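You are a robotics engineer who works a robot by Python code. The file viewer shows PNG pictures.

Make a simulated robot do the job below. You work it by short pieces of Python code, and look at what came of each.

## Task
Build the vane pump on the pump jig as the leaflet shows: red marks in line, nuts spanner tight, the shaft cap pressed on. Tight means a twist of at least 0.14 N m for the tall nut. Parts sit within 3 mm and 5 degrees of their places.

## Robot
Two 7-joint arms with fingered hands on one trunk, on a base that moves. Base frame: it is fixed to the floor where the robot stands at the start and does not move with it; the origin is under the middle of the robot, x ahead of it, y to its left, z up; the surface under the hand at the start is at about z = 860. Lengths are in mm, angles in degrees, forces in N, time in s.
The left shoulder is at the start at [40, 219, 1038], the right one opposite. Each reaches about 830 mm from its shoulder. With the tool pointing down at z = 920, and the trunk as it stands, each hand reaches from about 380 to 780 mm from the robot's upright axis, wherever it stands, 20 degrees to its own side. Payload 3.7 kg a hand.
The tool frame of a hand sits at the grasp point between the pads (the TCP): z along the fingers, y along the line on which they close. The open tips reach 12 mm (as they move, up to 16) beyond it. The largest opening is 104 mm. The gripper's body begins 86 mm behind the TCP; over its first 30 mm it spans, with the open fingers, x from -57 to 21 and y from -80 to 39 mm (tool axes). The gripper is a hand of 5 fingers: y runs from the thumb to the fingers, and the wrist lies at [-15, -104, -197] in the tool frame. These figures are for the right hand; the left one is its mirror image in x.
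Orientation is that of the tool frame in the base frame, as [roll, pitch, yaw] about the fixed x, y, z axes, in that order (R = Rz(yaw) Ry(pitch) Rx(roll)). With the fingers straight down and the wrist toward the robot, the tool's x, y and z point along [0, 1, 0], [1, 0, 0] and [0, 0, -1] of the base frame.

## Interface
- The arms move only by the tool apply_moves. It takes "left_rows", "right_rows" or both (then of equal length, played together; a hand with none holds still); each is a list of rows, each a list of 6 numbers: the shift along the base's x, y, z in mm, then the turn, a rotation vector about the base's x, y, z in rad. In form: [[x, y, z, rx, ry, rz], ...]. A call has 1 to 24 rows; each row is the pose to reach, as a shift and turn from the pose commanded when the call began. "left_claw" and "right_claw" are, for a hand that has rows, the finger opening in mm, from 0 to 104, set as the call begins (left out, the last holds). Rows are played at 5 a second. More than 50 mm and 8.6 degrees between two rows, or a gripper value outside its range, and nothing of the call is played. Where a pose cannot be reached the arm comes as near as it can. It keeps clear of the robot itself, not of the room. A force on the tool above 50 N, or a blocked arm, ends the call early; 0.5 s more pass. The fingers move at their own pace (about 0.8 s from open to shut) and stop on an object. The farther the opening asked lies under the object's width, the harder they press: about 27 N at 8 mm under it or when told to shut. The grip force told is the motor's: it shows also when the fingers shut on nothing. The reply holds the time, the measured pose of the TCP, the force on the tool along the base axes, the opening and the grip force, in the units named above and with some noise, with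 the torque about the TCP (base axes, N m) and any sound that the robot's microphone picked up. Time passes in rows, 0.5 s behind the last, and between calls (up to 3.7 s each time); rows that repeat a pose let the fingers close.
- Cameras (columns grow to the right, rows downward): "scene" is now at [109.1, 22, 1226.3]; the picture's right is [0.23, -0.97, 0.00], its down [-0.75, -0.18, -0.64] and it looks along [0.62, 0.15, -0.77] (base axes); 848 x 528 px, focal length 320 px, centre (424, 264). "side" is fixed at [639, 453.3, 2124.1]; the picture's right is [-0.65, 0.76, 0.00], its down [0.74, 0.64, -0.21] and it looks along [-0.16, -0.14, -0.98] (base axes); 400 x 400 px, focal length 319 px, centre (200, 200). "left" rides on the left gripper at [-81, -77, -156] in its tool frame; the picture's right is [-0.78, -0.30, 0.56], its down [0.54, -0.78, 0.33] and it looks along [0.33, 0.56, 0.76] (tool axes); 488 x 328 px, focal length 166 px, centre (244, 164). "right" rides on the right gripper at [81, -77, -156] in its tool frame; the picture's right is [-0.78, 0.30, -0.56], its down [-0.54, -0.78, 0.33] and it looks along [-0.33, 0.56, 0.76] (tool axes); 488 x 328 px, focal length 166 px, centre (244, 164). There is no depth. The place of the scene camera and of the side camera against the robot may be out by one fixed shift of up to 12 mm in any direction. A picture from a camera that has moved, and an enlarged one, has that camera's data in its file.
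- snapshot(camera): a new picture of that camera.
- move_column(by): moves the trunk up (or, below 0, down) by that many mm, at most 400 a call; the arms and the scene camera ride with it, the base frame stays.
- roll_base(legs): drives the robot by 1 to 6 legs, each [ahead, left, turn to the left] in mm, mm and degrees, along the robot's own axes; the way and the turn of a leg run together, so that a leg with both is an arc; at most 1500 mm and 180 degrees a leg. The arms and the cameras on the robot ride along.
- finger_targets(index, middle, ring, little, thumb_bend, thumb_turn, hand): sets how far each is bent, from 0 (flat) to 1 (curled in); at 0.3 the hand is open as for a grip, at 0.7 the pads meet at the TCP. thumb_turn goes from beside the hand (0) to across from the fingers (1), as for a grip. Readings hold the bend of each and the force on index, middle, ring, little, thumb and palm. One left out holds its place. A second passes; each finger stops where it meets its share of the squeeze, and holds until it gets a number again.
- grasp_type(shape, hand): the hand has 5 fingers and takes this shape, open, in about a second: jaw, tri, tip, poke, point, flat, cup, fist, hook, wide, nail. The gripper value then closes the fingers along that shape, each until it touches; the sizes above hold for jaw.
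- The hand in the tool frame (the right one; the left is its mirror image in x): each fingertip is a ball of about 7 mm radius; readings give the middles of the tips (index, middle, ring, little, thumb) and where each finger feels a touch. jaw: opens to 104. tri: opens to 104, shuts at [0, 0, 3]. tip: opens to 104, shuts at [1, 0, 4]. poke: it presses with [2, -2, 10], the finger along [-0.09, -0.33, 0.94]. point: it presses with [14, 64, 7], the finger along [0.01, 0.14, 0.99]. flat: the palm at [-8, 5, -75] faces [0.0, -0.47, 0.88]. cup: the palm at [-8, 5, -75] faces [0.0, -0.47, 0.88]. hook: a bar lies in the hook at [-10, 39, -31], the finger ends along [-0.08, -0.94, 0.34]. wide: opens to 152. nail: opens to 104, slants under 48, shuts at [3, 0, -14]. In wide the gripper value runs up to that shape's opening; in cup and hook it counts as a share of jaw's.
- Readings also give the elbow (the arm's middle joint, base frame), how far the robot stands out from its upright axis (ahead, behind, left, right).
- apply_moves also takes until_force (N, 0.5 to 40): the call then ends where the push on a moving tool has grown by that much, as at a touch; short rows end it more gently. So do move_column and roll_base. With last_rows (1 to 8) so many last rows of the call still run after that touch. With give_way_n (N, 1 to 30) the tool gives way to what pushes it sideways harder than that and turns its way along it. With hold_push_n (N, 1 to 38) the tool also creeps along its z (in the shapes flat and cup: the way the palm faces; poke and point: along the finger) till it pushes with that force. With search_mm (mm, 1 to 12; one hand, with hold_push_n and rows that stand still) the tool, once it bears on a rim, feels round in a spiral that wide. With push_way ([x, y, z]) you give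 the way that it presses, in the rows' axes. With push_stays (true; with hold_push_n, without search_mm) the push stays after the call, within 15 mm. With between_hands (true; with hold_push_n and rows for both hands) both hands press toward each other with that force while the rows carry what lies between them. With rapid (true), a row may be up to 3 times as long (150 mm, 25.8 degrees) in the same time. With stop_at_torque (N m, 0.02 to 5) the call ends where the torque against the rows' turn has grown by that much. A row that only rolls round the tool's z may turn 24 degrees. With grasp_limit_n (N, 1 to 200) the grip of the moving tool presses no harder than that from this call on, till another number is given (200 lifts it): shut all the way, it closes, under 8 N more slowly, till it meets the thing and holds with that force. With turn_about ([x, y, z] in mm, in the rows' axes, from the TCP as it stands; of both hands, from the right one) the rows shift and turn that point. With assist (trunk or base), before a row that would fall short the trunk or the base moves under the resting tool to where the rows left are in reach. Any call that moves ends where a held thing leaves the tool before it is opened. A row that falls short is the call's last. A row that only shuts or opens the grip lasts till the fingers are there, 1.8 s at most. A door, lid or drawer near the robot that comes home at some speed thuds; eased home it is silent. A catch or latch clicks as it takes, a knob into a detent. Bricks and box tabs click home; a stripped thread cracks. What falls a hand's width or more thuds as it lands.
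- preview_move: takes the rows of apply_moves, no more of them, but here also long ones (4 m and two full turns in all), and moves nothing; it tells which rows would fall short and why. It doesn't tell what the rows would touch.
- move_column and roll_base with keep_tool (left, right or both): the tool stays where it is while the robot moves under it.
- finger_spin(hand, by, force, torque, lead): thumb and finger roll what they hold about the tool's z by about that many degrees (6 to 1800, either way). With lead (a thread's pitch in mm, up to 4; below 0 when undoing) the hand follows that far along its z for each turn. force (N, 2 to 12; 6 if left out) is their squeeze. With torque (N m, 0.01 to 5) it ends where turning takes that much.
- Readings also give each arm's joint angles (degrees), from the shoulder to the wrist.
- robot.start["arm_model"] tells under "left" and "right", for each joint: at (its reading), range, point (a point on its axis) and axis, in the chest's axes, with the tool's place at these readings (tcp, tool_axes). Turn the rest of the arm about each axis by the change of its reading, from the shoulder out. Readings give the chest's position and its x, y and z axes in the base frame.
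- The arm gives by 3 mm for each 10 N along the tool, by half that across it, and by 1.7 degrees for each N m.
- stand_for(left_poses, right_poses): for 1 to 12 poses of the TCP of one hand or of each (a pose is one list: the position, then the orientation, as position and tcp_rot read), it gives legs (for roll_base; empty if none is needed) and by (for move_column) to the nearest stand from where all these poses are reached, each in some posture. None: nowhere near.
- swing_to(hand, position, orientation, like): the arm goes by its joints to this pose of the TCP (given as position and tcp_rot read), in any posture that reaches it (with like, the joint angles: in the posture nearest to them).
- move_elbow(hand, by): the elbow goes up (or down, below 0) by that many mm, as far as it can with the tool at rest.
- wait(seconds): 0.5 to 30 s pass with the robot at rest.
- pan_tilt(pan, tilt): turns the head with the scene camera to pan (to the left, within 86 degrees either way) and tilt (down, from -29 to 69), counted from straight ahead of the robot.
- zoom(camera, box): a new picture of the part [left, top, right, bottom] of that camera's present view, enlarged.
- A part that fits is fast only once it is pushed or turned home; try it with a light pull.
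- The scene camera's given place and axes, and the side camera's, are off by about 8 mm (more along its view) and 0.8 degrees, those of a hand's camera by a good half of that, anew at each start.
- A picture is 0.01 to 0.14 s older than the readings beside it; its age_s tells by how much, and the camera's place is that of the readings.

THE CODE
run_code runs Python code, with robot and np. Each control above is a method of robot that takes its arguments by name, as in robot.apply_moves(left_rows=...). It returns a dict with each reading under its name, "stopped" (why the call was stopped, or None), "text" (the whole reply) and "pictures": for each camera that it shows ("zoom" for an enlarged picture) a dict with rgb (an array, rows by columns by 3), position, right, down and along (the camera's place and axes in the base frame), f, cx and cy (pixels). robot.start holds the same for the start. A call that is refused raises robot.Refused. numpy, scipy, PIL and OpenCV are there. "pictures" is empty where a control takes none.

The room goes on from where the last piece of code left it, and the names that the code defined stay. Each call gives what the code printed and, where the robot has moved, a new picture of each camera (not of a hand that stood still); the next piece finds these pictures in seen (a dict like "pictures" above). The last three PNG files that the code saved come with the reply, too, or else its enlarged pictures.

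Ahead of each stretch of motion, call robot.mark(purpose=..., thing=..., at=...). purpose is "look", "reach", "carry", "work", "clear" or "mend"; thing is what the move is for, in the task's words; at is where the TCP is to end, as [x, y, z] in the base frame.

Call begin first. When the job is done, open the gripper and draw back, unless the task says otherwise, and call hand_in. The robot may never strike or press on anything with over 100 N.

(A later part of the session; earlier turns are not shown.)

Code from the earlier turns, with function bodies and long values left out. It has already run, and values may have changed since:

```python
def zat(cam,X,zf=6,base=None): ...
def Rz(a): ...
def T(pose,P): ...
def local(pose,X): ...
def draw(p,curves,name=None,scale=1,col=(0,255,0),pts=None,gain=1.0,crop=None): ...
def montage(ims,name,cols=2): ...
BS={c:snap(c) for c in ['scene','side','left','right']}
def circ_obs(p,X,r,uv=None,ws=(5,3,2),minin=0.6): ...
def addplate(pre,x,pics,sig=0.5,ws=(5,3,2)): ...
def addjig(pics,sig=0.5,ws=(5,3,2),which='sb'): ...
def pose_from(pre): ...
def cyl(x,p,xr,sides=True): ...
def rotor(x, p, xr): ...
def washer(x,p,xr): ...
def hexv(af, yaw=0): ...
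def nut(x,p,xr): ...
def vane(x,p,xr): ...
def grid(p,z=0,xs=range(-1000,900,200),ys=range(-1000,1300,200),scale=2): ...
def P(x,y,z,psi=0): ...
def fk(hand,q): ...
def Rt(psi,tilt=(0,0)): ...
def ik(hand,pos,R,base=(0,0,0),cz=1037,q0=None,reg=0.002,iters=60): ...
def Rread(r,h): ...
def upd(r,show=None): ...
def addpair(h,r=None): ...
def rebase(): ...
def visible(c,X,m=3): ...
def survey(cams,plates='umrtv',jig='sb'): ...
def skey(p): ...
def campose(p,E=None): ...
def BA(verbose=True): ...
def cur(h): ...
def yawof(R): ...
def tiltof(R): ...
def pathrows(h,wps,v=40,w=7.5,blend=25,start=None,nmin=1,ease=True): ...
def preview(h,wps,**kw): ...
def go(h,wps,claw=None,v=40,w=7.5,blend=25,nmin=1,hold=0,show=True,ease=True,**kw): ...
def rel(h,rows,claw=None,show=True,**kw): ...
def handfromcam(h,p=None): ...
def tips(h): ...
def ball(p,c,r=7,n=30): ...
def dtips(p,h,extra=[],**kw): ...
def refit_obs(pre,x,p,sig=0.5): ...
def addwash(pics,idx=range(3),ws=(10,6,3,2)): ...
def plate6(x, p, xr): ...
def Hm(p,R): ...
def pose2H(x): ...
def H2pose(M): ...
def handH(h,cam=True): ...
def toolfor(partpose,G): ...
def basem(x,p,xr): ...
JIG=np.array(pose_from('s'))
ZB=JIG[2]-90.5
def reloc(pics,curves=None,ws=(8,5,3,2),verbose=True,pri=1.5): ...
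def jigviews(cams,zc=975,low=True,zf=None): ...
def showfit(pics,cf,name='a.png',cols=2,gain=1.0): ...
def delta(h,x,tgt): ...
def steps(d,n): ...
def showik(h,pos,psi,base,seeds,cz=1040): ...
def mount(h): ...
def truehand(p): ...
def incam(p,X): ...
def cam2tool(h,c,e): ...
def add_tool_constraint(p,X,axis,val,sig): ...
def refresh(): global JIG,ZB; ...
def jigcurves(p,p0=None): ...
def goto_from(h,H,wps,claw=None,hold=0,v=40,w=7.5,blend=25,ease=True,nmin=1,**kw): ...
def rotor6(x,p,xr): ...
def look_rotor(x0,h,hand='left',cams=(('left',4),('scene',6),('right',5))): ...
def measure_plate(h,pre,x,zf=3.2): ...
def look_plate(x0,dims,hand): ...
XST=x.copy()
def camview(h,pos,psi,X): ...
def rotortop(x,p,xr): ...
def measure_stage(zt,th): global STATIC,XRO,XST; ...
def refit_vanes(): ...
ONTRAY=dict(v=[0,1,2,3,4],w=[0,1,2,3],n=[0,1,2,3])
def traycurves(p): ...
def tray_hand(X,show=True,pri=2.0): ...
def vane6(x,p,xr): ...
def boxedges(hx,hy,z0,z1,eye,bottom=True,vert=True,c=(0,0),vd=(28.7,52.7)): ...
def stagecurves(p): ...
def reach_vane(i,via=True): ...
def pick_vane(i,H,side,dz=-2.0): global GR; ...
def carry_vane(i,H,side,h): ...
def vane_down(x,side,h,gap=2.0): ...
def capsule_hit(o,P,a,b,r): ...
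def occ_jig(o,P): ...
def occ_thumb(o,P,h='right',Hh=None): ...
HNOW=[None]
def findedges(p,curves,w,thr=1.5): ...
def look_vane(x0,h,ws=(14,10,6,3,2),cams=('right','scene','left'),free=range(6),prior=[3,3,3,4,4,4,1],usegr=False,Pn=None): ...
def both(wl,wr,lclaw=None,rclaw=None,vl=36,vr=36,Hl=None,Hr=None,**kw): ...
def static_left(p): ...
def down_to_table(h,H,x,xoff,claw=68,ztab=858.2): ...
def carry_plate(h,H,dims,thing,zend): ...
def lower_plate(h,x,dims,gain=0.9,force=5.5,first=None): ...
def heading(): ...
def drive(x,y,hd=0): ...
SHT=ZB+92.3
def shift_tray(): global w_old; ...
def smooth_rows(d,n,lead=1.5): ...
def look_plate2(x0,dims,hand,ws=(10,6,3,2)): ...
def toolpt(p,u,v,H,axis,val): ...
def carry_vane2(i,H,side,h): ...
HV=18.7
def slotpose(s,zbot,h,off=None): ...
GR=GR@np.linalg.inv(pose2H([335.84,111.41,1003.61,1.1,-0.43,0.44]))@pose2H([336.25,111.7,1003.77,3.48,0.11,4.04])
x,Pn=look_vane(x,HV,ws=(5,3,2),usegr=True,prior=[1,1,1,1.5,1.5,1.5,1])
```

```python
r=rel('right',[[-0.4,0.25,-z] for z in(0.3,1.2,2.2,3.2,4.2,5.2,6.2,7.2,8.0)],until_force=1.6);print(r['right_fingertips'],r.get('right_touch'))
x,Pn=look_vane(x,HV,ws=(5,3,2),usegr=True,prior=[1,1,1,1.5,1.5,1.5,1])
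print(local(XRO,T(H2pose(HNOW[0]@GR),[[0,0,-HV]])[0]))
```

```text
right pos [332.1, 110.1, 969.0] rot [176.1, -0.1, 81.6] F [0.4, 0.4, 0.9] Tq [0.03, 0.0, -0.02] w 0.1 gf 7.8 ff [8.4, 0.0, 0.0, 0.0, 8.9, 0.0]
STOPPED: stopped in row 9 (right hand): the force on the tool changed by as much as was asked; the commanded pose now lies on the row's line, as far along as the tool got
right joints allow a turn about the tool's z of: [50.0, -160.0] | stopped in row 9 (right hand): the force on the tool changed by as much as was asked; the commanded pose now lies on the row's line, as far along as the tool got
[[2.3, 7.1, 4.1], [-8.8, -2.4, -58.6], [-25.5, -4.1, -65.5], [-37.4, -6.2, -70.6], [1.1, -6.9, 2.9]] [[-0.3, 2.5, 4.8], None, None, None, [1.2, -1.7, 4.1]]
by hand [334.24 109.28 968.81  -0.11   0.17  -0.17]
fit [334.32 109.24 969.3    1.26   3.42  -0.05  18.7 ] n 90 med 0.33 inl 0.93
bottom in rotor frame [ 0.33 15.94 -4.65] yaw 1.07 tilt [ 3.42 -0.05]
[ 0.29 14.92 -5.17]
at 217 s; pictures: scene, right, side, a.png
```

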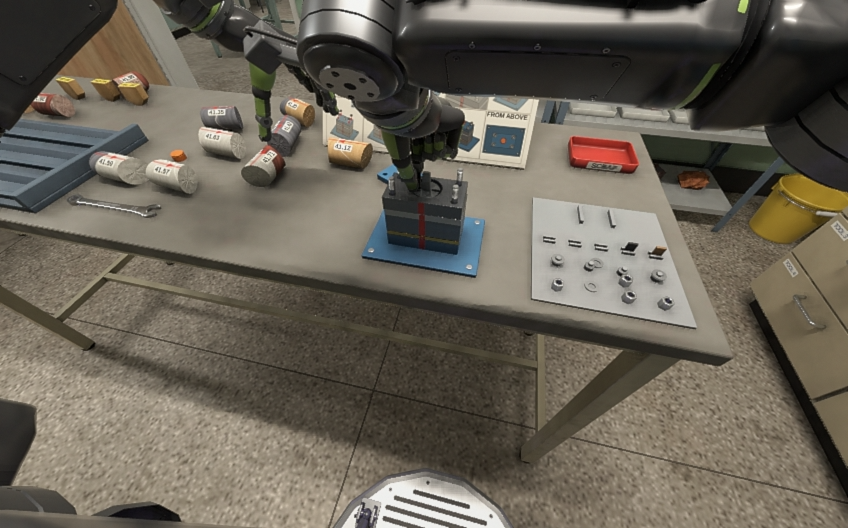

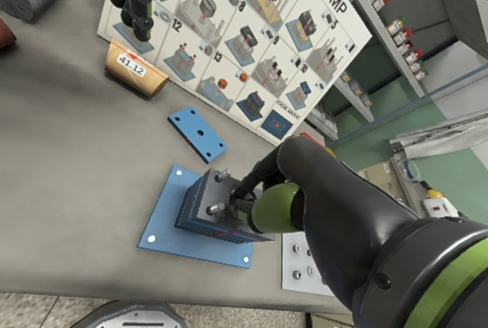

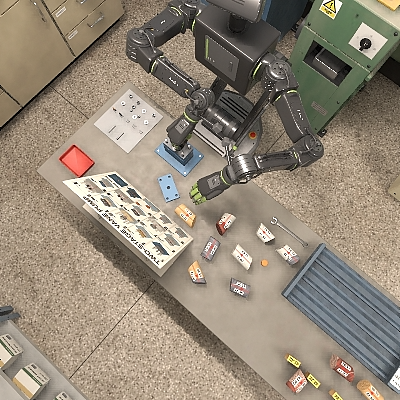

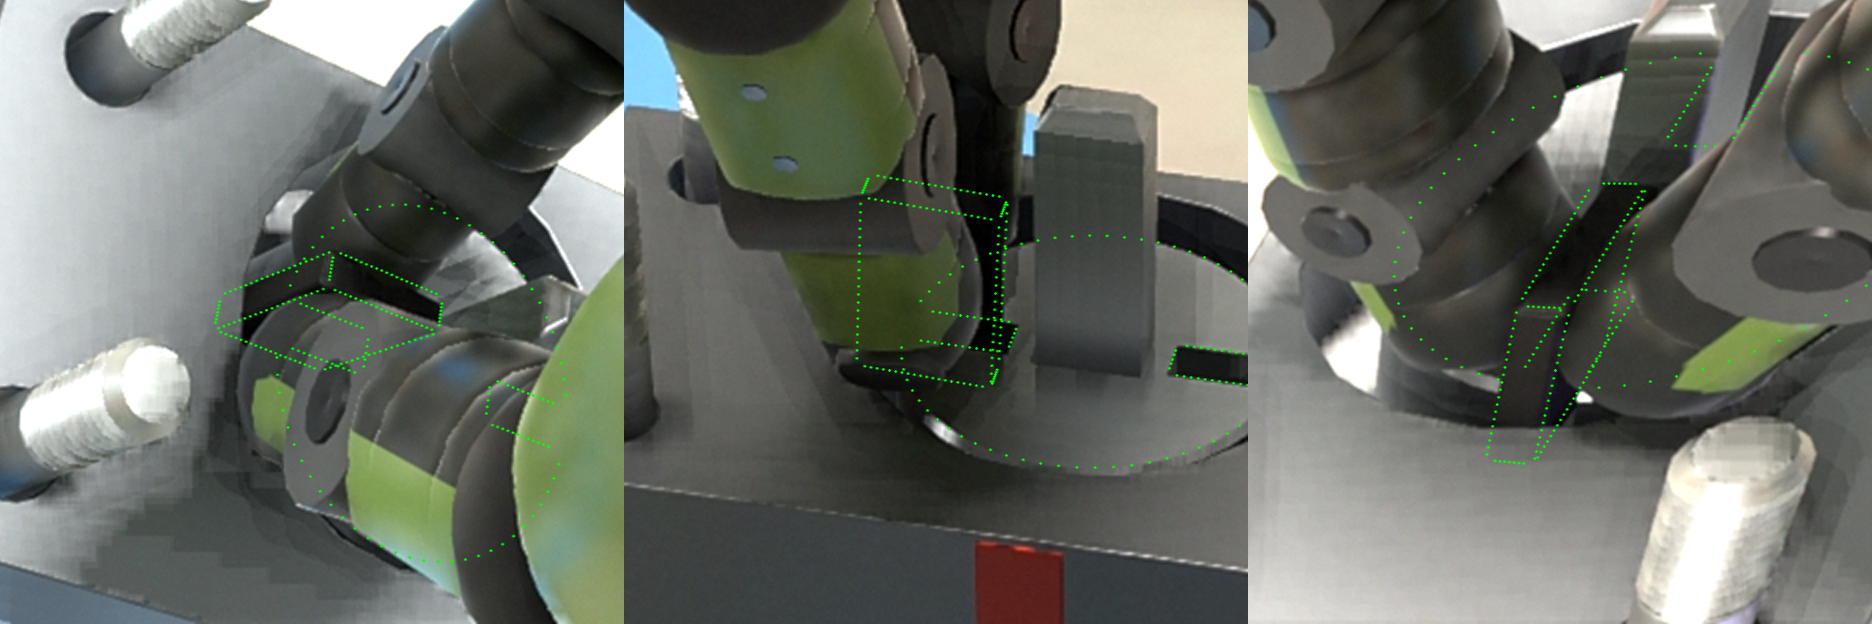

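```python
robot.mark(purpose='clear',thing='short vane',at=[333,108,1005])
r=rel('right',[[0,0,0.5],[0,0,0.5],[0,0,0.5],[0,0,6],[0,0,20],[0,0,36]],claw=15);print(r['right_fingertips'])
rebase();P=[zat(k,[JIG[0],JIG[1],958],6,BS[k]) for k in('scene','left','right')]
montage([draw(p,[],scale=1 if p['cam']=='scene' else 1.6,gain=1.5) for p in P],'a.png')
```

```text
right pos [333.4, 110.2, 1004.5] rot [176.1, -0.1, 81.6] F [0.4, 0.3, 0.3] Tq [0.0, -0.04, -0.01] w 14.5 gf 0.0 ff [0.0, 0.1, 0.0, 0.0, 0.0, 0.1]
right joints allow a turn about the tool's z of: [40.0, -150.0]
[[0.9, 14.8, 4.0], [-8.4, -3.5, -48.0], [-25.2, -7.3, -56.0], [-35.4, -9.0, -62.0], [0.0, -16.1, 2.8]]
at 220 s; pictures: scene, right, side, a.png
```

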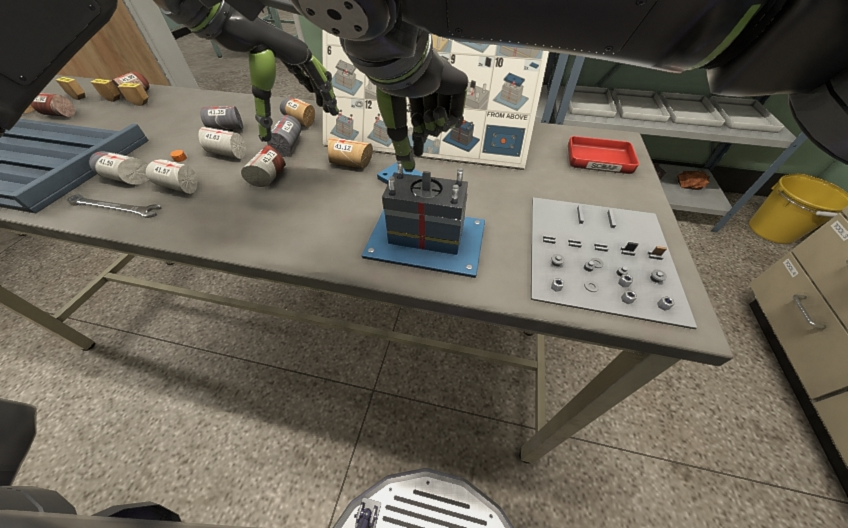

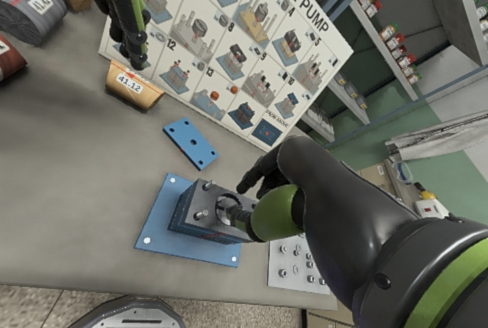

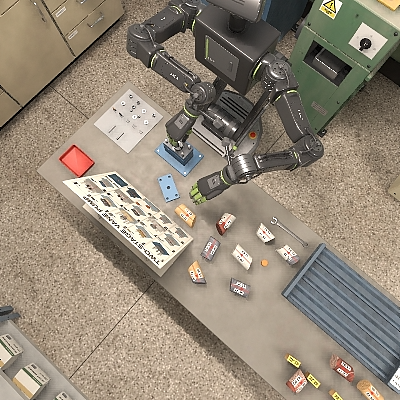

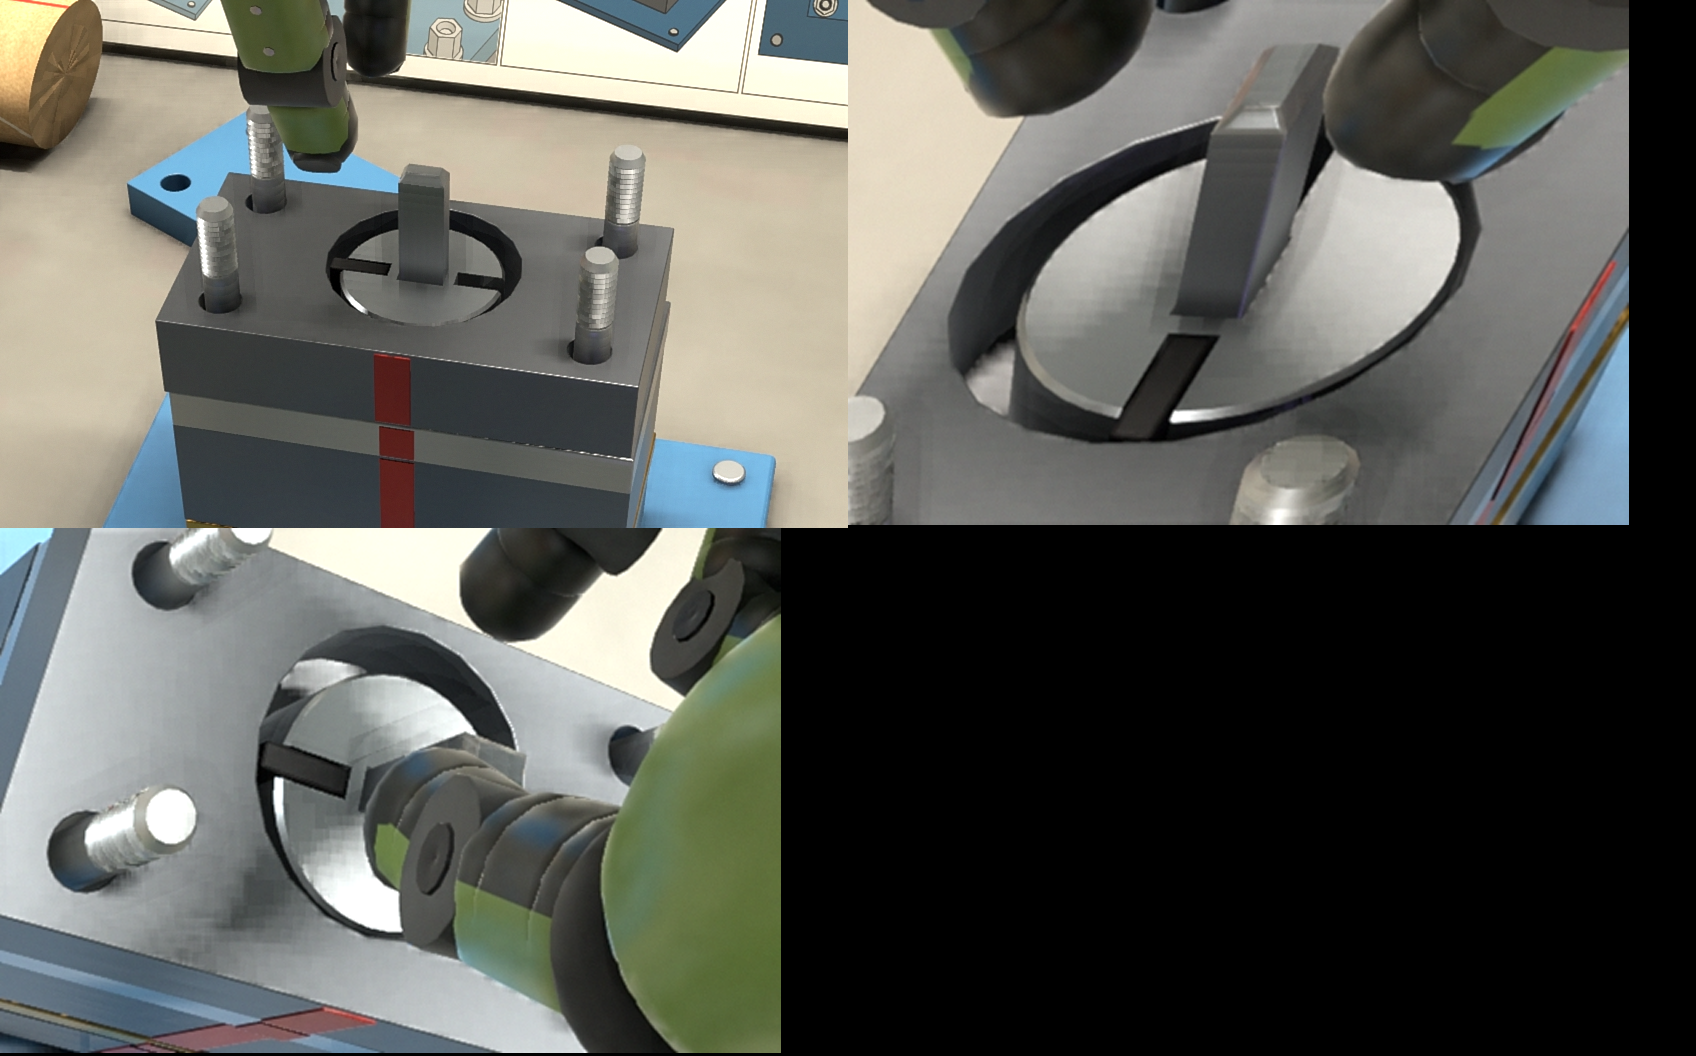

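```python
H,a=reach_vane(3)
H=pick_vane(3,H,-0.5,dz=-0.8)
```

```text
right pos [367.6, -203.6, 907.4] rot [179.7, 0.1, 90.4] F [0.4, 0.2, 0.1] Tq [0.0, -0.01, 0.0] w 14.5 gf 0.0 ff [0.0, 0.0, 0.0, 0.0, 0.1, 0.0]
right joints allow a turn about the tool's z of: [140.0, -200.0]
[[0.9, 14.8, 4.0], [-8.4, -3.5, -48.0], [-25.2, -7.3, -56.0], [-35.4, -9.0, -62.0], [0.0, -16.1, 2.8]] tip
reloc right [ 0.18 -1.24  0.38 -0.01  0.01 -0.04] n 619 med 0.16 inl 0.95
hand [ 367.75 -204.17  906.58] 0.43 [-0.24 -0.15] read [367.6, -203.6, 907.4]
right joints allow a turn about the tool's z of: [140.0, -210.0]
reloc right [ 0.71  0.34  0.69 -0.05  0.03 -0.03] n 525 med 0.2 inl 0.93
hand [ 370.12 -203.77  883.78] -1.39 [0.05 0.07] read [369.8, -203.5, 884.8]
err [0.45 0.23 0.5 ]
right pos [369.8, -203.5, 884.7] rot [-180.0, -0.2, 88.6] F [0.6, 0.2, 0.1] Tq [-0.01, 0.0, 0.01] w 0.0 gf 8.0 ff [7.3, 0.0, 0.0, 0.0, 6.8, 0.1]
right joints allow a turn about the tool's z of: [140.0, -210.0]
[[1.1, 7.9, 5.4], [-7.7, -2.6, -55.6], [-24.6, -6.4, -63.5], [-35.6, -8.3, -68.2], [0.4, -6.3, 3.1]] [[0.6, 2.7, 4.0], None, None, None, [-0.1, -0.9, 3.0]]
reloc right [ 0.53  0.59  0.57 -0.01  0.07 -0.02] n 419 med 0.19 inl 0.92
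hand [ 370.03 -203.72  883.65] -1.39 [0.05 0.03] read [369.8, -203.5, 884.7]
fit [ 369.36 -203.58  884.08   -3.61    0.      0.     18.63] n 32 med 0.35 inl 0.88
in tool [ 0.13 -0.68 -0.43]
at 225 s; pictures: scene, right, side, a.png
```

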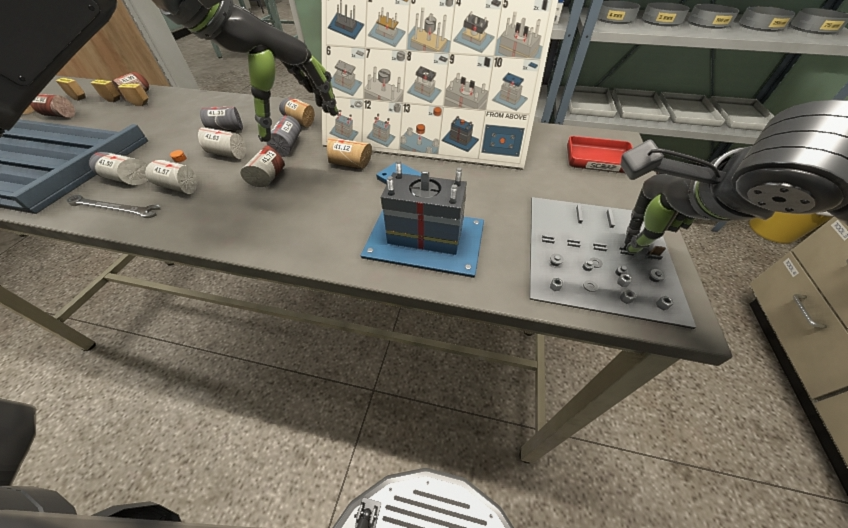

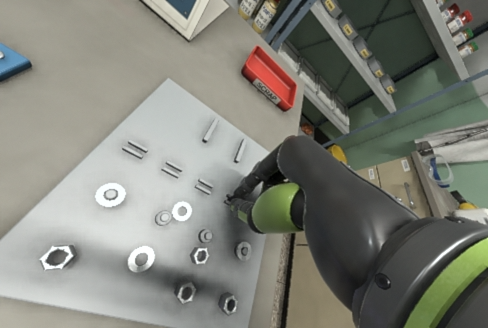

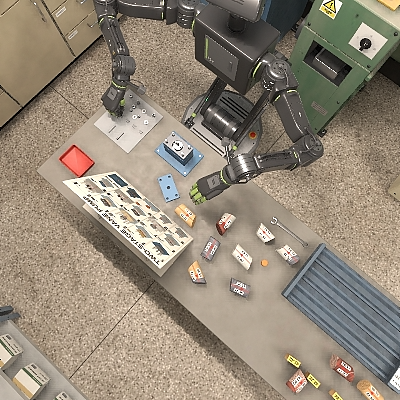

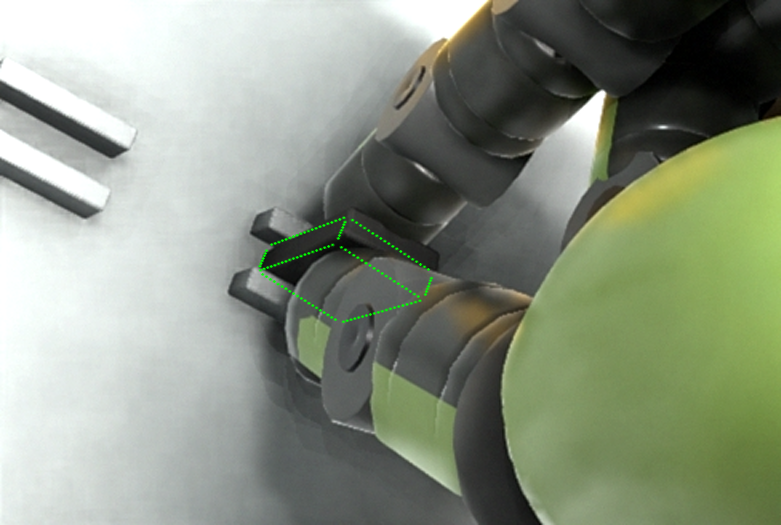

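```python
GR=np.linalg.inv(H)@pose2H([370.8,-203.8,884.1,5,0,3.5])
def carry_vane2(i,H,side,h):
    ONTRAY['v'].remove(i)
    p,R=toolfor(slotpose(side,7,h),GR);print(yawof(R),tiltof(R))
    robot.mark(purpose='carry',thing='short vane',at=[float(p[0]),float(p[1]),float(XRO[2]+13)])
    o=H[:3,3];zh=SHT+h+2
    r=goto_from('right',H,[(o+[0,0,35],None),((362,max(o[1]+30,-130),980),None),((340,0,zh+8),R),((p[0],p[1]+side*1.5,zh+2),R)],v=30,hold=1);print(r['right_fingertips'],r.get('right_touch'))
    addpair('right')
carry_vane2(3,H,-1,HV)
x,Pn=look_vane(H2pose(handH('right')@GR),HV,usegr=True)
```

```text
-6.1979995707741535 [-0.24 -3.46]
right pos [334.1, 78.3, 1005.7] rot [176.6, -0.2, 83.9] F [0.6, 0.4, 0.0] Tq [0.02, -0.01, 0.0] w 0.0 gf 7.6 ff [7.0, 0.1, 0.0, 0.1, 7.1, 0.0]
right joints allow a turn about the tool's z of: [60.0, -160.0]
[[1.5, 7.0, 3.6], [-7.7, -1.8, -57.9], [-25.1, -3.4, -65.7], [-36.8, -5.7, -71.3], [0.4, -6.3, 3.1]] [[0.7, 2.7, 3.7], None, None, None, [1.2, -1.6, 2.8]]
by hand [ 335.72   77.77 1004.36    0.35    0.11    0.02]
fit [ 335.72   77.7  1004.86   -0.58    2.86    1.17   18.7 ] n 149 med 0.16 inl 0.94
bottom in rotor frame [  1.23 -15.79  30.91] yaw -0.77 tilt [2.86 1.17]
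at 228 s; pictures: scene, right, side, a.png
```

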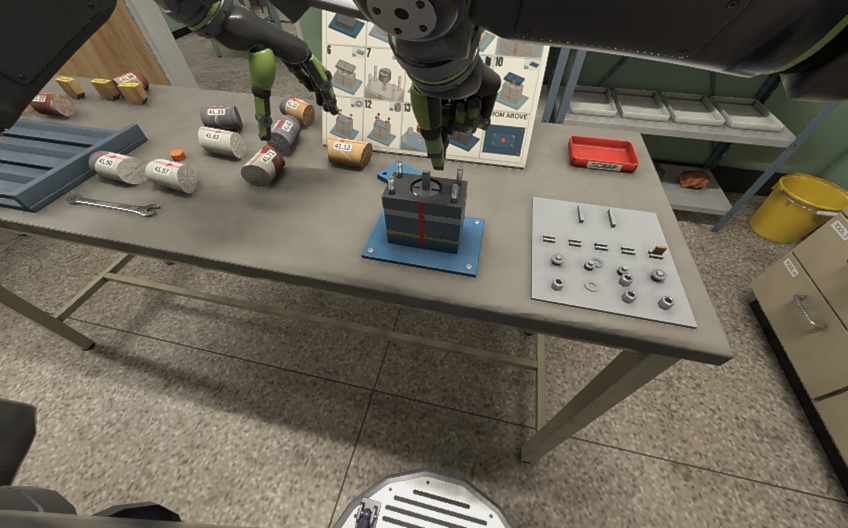

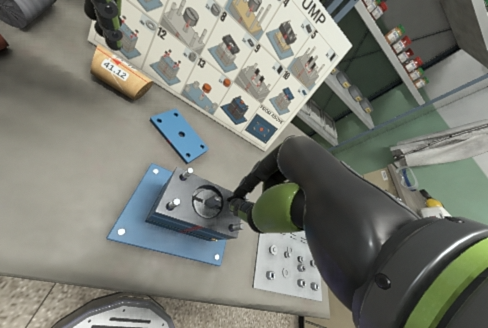

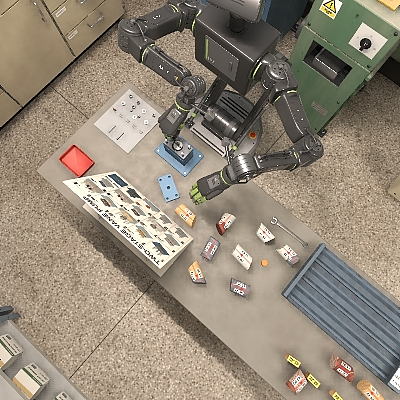

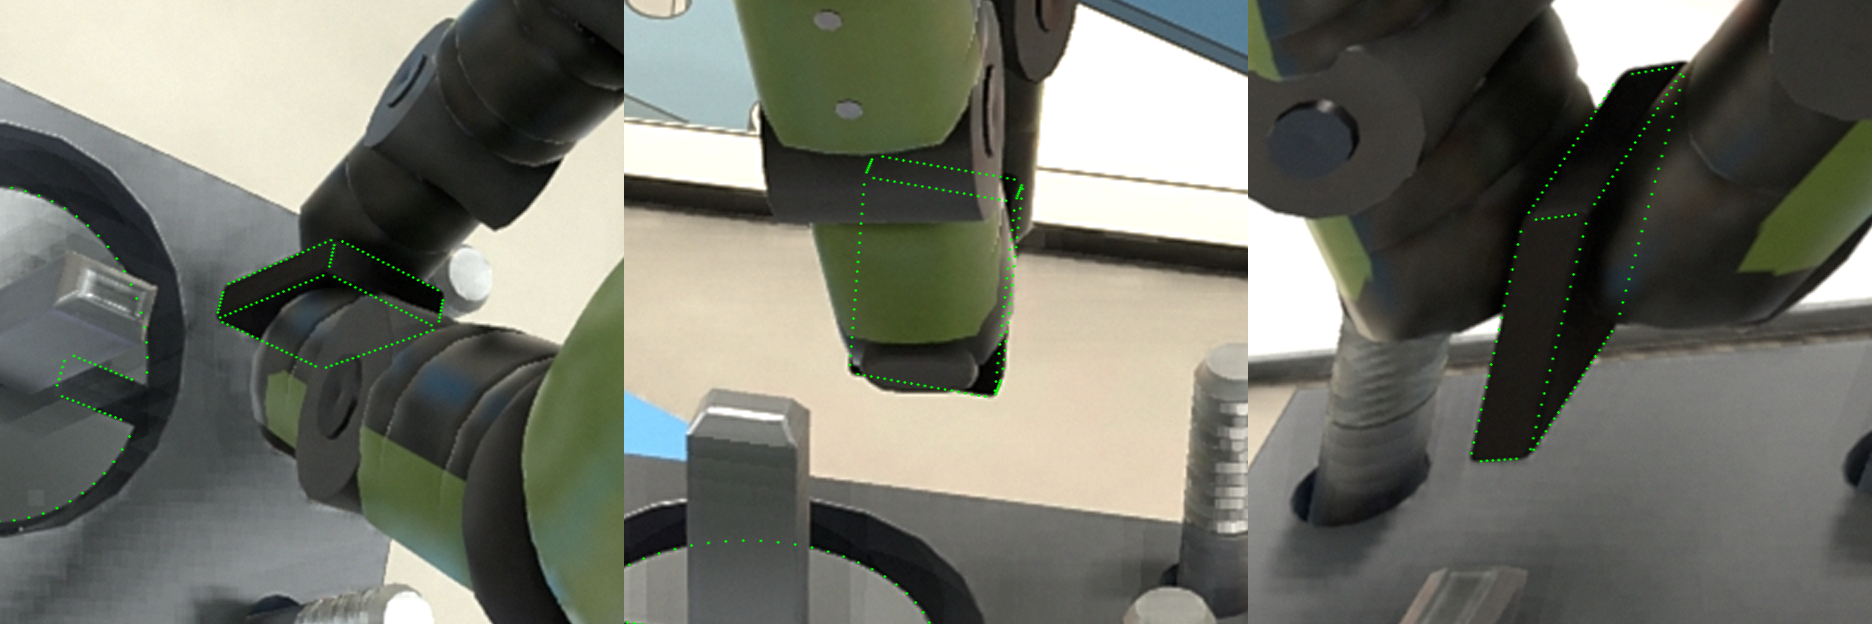

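```python
GR=np.linalg.inv(HNOW[0])@pose2H(x[:6]);xv=x.copy()
measure_stage(ZB+65.9,19.8)
def vane_down2(x,side,h,gap=2.0):
    tg=slotpose(side,gap,h);d=delta('right',x[:6],tg);print(d)
    n=max(4,int(abs(d[2])/8)+2);rows=[]
    for k in range(1,n+1):
        f=k/n;q=d*min(1,f*3);q[1]=d[1]*f;q[2]=d[2]*(3*f*f-2*f**3);rows.append(q)
    r=rel('right',rows+[d],until_force=2.5);print(r['right_fingertips'])
    x,Pn=look_vane(tg,h,ws=(5,3,2),usegr=True,prior=[1,1,1,1.5,1.5,1.5,1])
    print('by hand',local(XRO,T(H2pose(HNOW[0]@GR),[[0,0,-HV]])[0]),'want',local(XRO,tg[:3]))
    return x,Pn
x,Pn=vane_down2(xv,-1,HV)
```

```text
reloc scene [-0.02  0.04  0.09 -0.01 -0.01 -0.01] n 276 med 0.15 inl 0.92
reloc left [ 1.67  1.44 -0.25 -0.08  0.12 -0.08] n 159 med 0.21 inl 0.94
reloc right [-0.22 -0.78 -0.65 -0.01  0.06 -0.03] n 245 med 0.17 inl 0.98
fit [333.84  94.7  955.45   0.51   0.     0.    19.8   21.89   3.  ] n 732 med 0.34 inl 0.89
fit [333.82  94.35 955.27   0.41] n 258 med 0.12 inl 1.0
stator-jig [ 0.05  0.61 65.85  0.38] rotor-jig [ 0.03  0.26 65.67  0.28]
[ -1.83   2.42 -28.96  -0.05  -0.02   0.02]
right pos [332.2, 81.7, 974.9] rot [175.3, 2.6, 84.5] F [-0.1, 0.3, 0.0] Tq [0.01, -0.03, -0.01] w 0.0 gf 8.1 ff [7.1, 0.1, 0.0, 0.0, 7.0, 0.0]
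right joints allow a turn about the tool's z of: [60.0, -160.0]
[[1.5, 7.0, 3.6], [-7.7, -1.8, -57.9], [-25.1, -3.4, -65.7], [-36.8, -5.7, -71.3], [0.4, -6.3, 3.1]]
by hand [333.5   81.28 976.26  -0.08  -0.14   0.17]
fit [333.46  81.61 976.44  -0.76  -1.2    0.28  18.7 ] n 89 med 0.31 inl 0.89
bottom in rotor frame [ -0.54 -13.13   2.47] yaw -1.17 tilt [-1.2   0.28]
by hand [ -0.47 -13.11   2.29] want [  0.   -14.24  20.7 ]
at 230 s; pictures: scene, right, side, a.png
```

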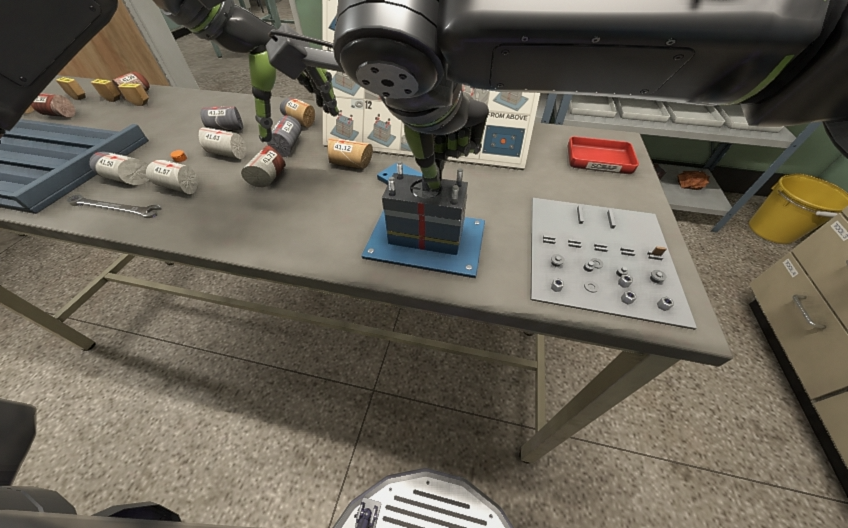

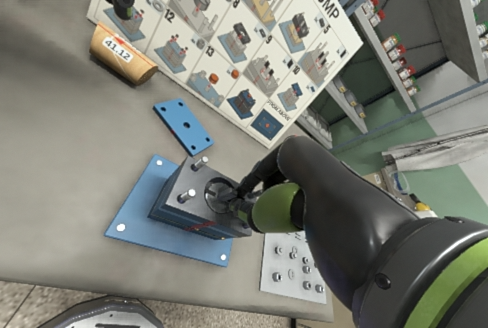

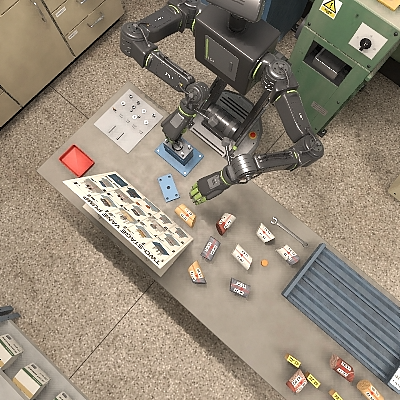

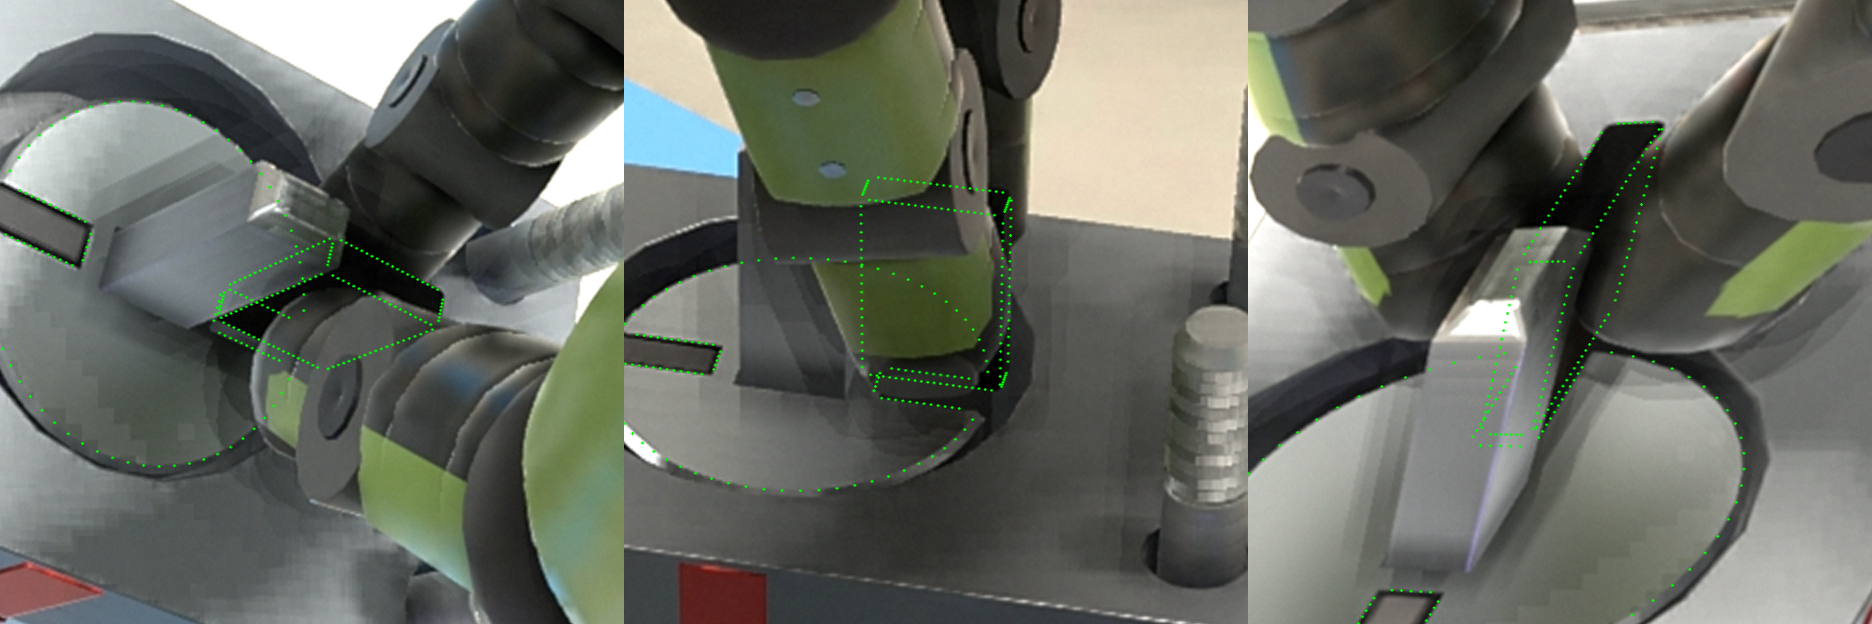

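```python
r=rel('right',[[0.5,-1.1,-0.8]]*2)
x,Pn=look_vane(x,HV,ws=(5,3,2),usegr=True,prior=[1,1,1,1.5,1.5,1.5,1])
print(local(XRO,T(H2pose(HNOW[0]@GR),[[0,0,-HV]])[0]))
```

```text
right pos [332.7, 81.5, 974.6] rot [175.3, 2.6, 84.5] F [-1.2, -0.5, -0.1] Tq [0.02, 0.0, 0.01] w 0.0 gf 7.6 ff [7.0, 0.0, 0.0, 0.1, 7.0, 0.0]
right joints allow a turn about the tool's z of: [60.0, -160.0]
by hand [334.04  81.   975.68  -0.08  -0.14   0.16]
fit [333.81  81.43 976.16  -1.06  -1.41   0.23  18.7 ] n 93 med 0.19 inl 0.91
bottom in rotor frame [ -0.18 -13.38   2.2 ] yaw -1.46 tilt [-1.41  0.23]
[  0.07 -13.4    1.71]
at 231 s; pictures: scene, side, a.png
```

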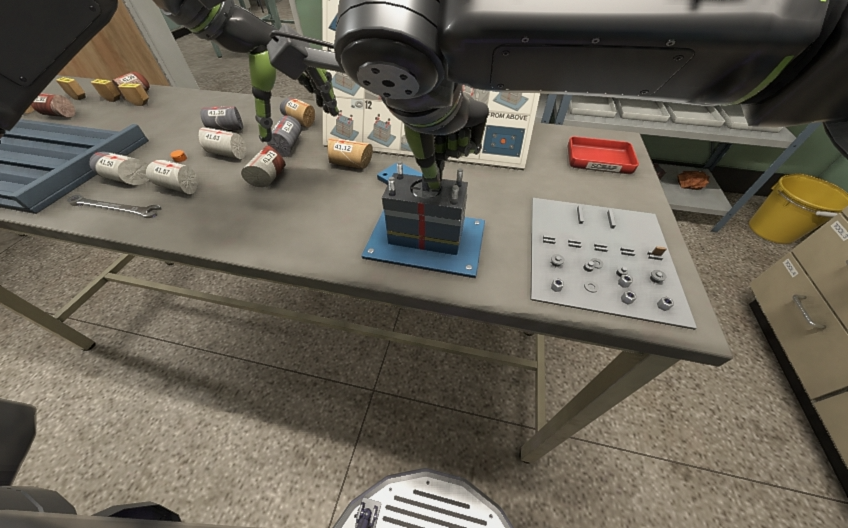

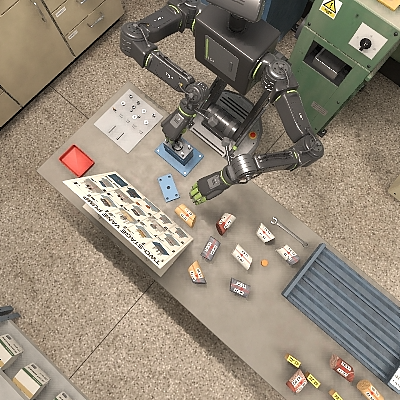

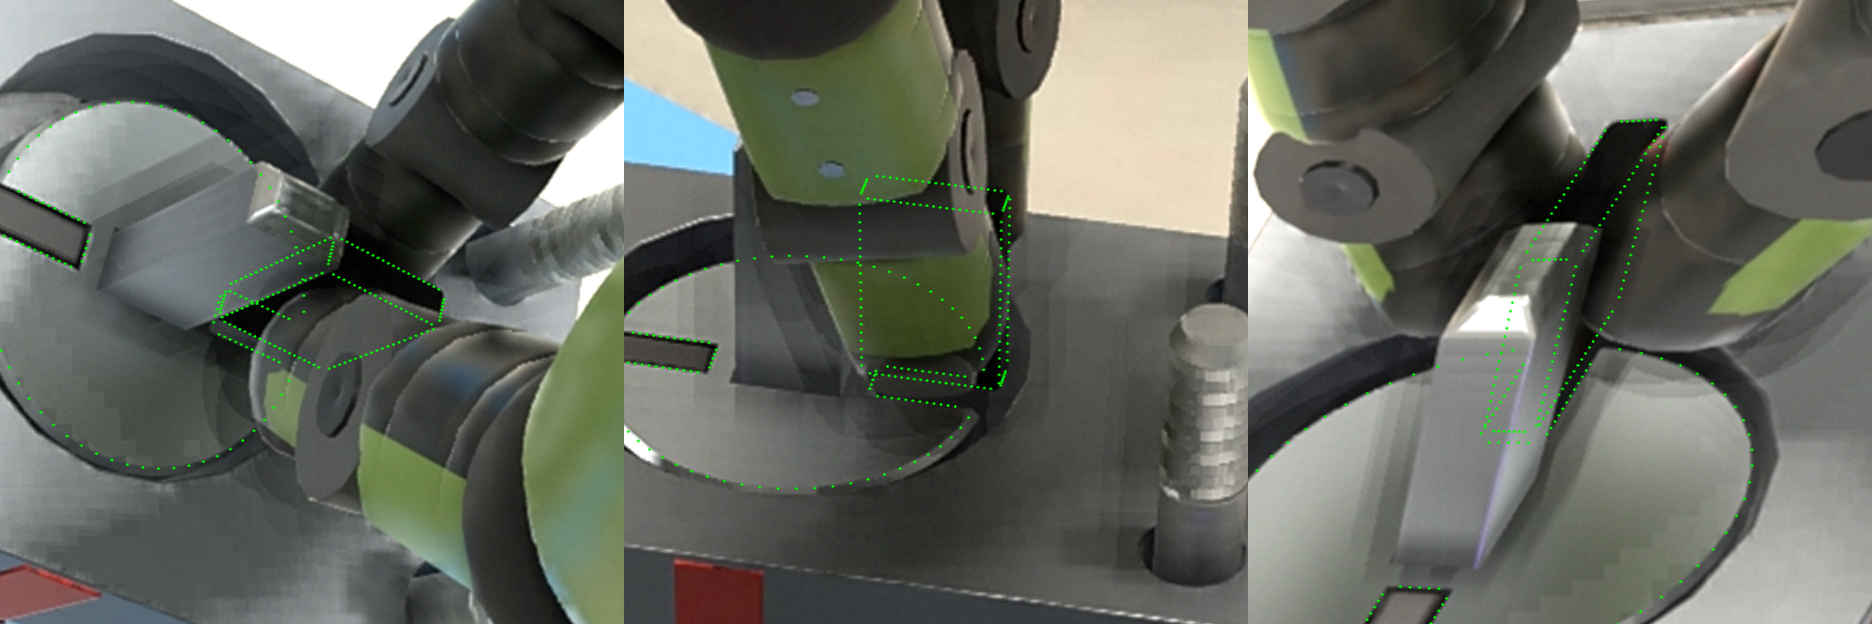

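```python
r=rel('right',[[0.05,-0.75,-z] for z in(0.2,0.8,1.8,2.8,3.8,4.8,5.8,6.8,7.6)],until_force=1.6);print(r['right_fingertips'],r.get('right_touch'))
x,Pn=look_vane(x,HV,ws=(5,3,2),usegr=True,prior=[1,1,1,1.5,1.5,1.5,1])
print(local(XRO,T(H2pose(HNOW[0]@GR),[[0,0,-HV]])[0]))
```

```text
right pos [333.4, 78.7, 968.1] rot [175.3, 2.6, 84.5] F [0.0, 0.2, 0.0] Tq [0.0, 0.02, -0.02] w 0.0 gf 7.3 ff [7.2, 0.1, 0.0, 0.1, 8.2, 0.0]
STOPPED: stopped in row 9 (right hand): the force on the tool changed by as much as was asked; the commanded pose now lies on the row's line, as far along as the tool got
right joints allow a turn about the tool's z of: [60.0, -160.0] | stopped in row 9 (right hand): the force on the tool changed by as much as was asked; the commanded pose now lies on the row's line, as far along as the tool got
[[1.8, 7.9, 3.9], [-7.7, -1.8, -57.9], [-25.1, -3.4, -65.7], [-36.8, -5.7, -71.3], [1.0, -6.5, 2.6]] [[0.1, 2.7, 4.4], None, None, None, [0.6, -1.9, 3.5]]
by hand [333.94  79.35 969.12  -0.09  -0.11   0.11]
fit [333.47  80.12 969.27   2.25  -2.71   1.12  18.7 ] n 68 med 0.27 inl 0.87
bottom in rotor frame [ -0.82 -15.11  -4.68] yaw 1.85 tilt [-2.71  1.12]
[ -0.02 -15.04  -4.85]
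at 233 s; pictures: scene, right, side, a.png
```

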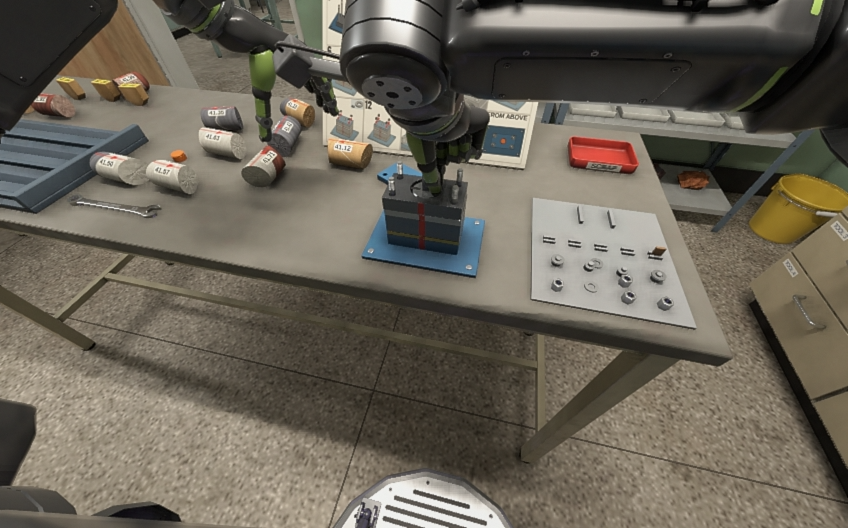

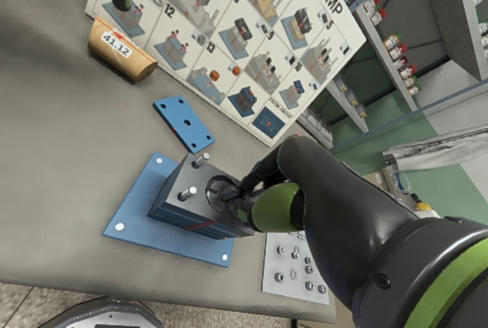

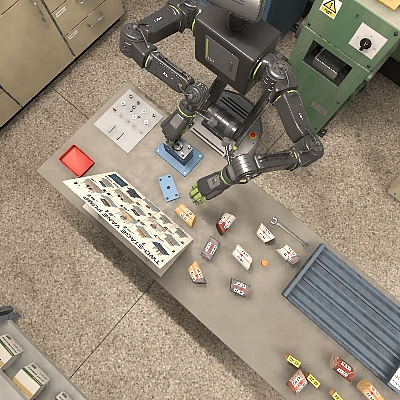

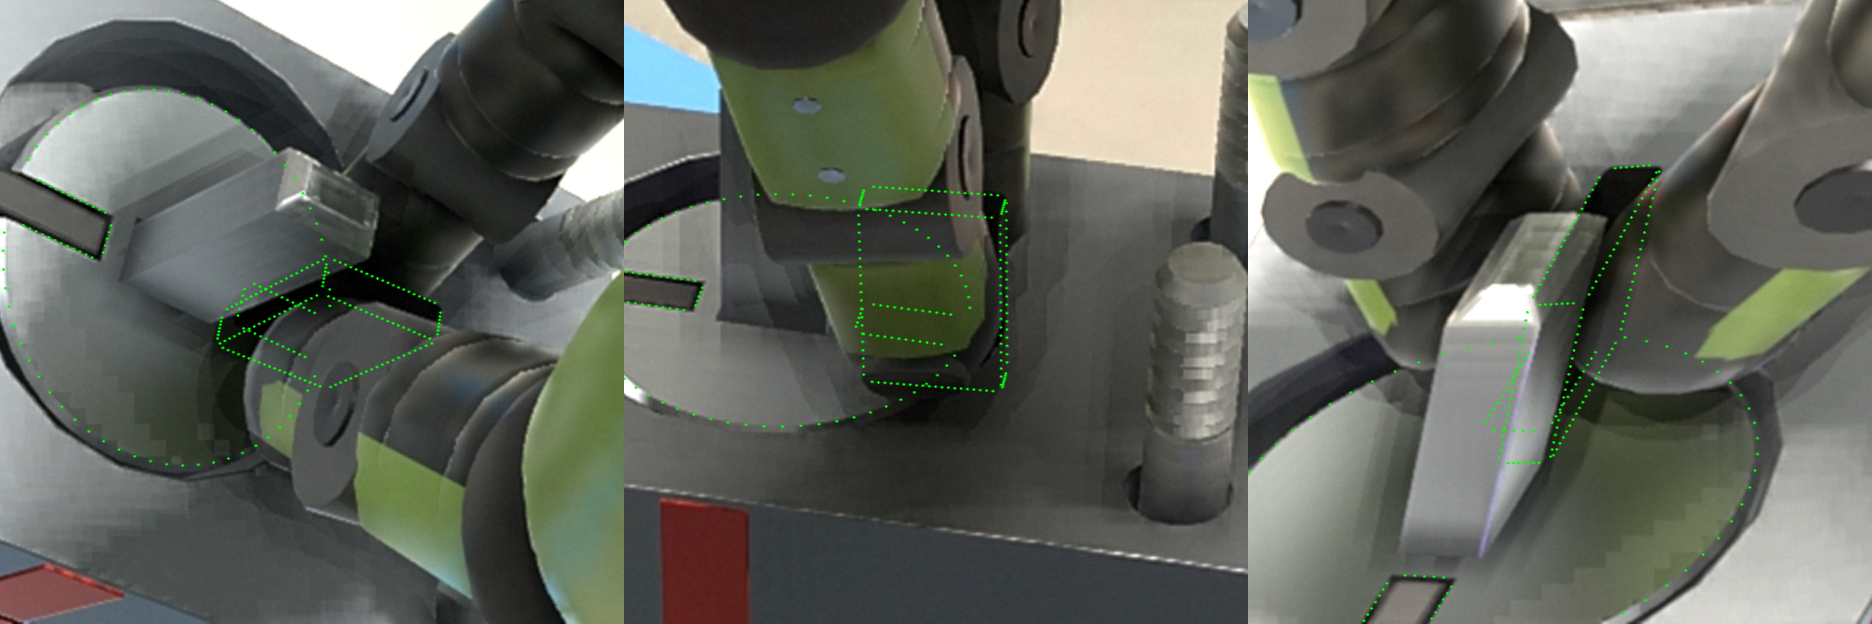

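```python
robot.mark(purpose='clear',thing='short vane',at=[320,-110,1040])
r=rel('right',[[0,0,0.5],[0,0,0.5],[0,0,0.5],[0,-1,6],[0,-2,20],[0,-3,36]],claw=15);print(r['right_fingertips'])
rebase();P=[zat(k,[JIG[0],JIG[1],958],6,BS[k]) for k in('scene','left','right')]
montage([draw(p,[],scale=1 if p['cam']=='scene' else 1.6,gain=1.5) for p in P],'a.png')
```

```text
right pos [331.9, 76.0, 1004.8] rot [175.4, 2.6, 84.4] F [-0.7, 0.1, -1.1] Tq [0.02, 0.03, -0.01] w 16.8 gf 0.1 ff [0.0, 0.1, 0.0, 0.1, 0.1, 0.0]
right joints allow a turn about the tool's z of: [60.0, -160.0]
[[1.2, 14.8, 3.8], [-8.5, -4.7, -46.6], [-24.9, -7.3, -56.3], [-35.9, -7.8, -61.8], [0.0, -14.5, 2.5]]
at 235 s; pictures: scene, right, side, a.png
```

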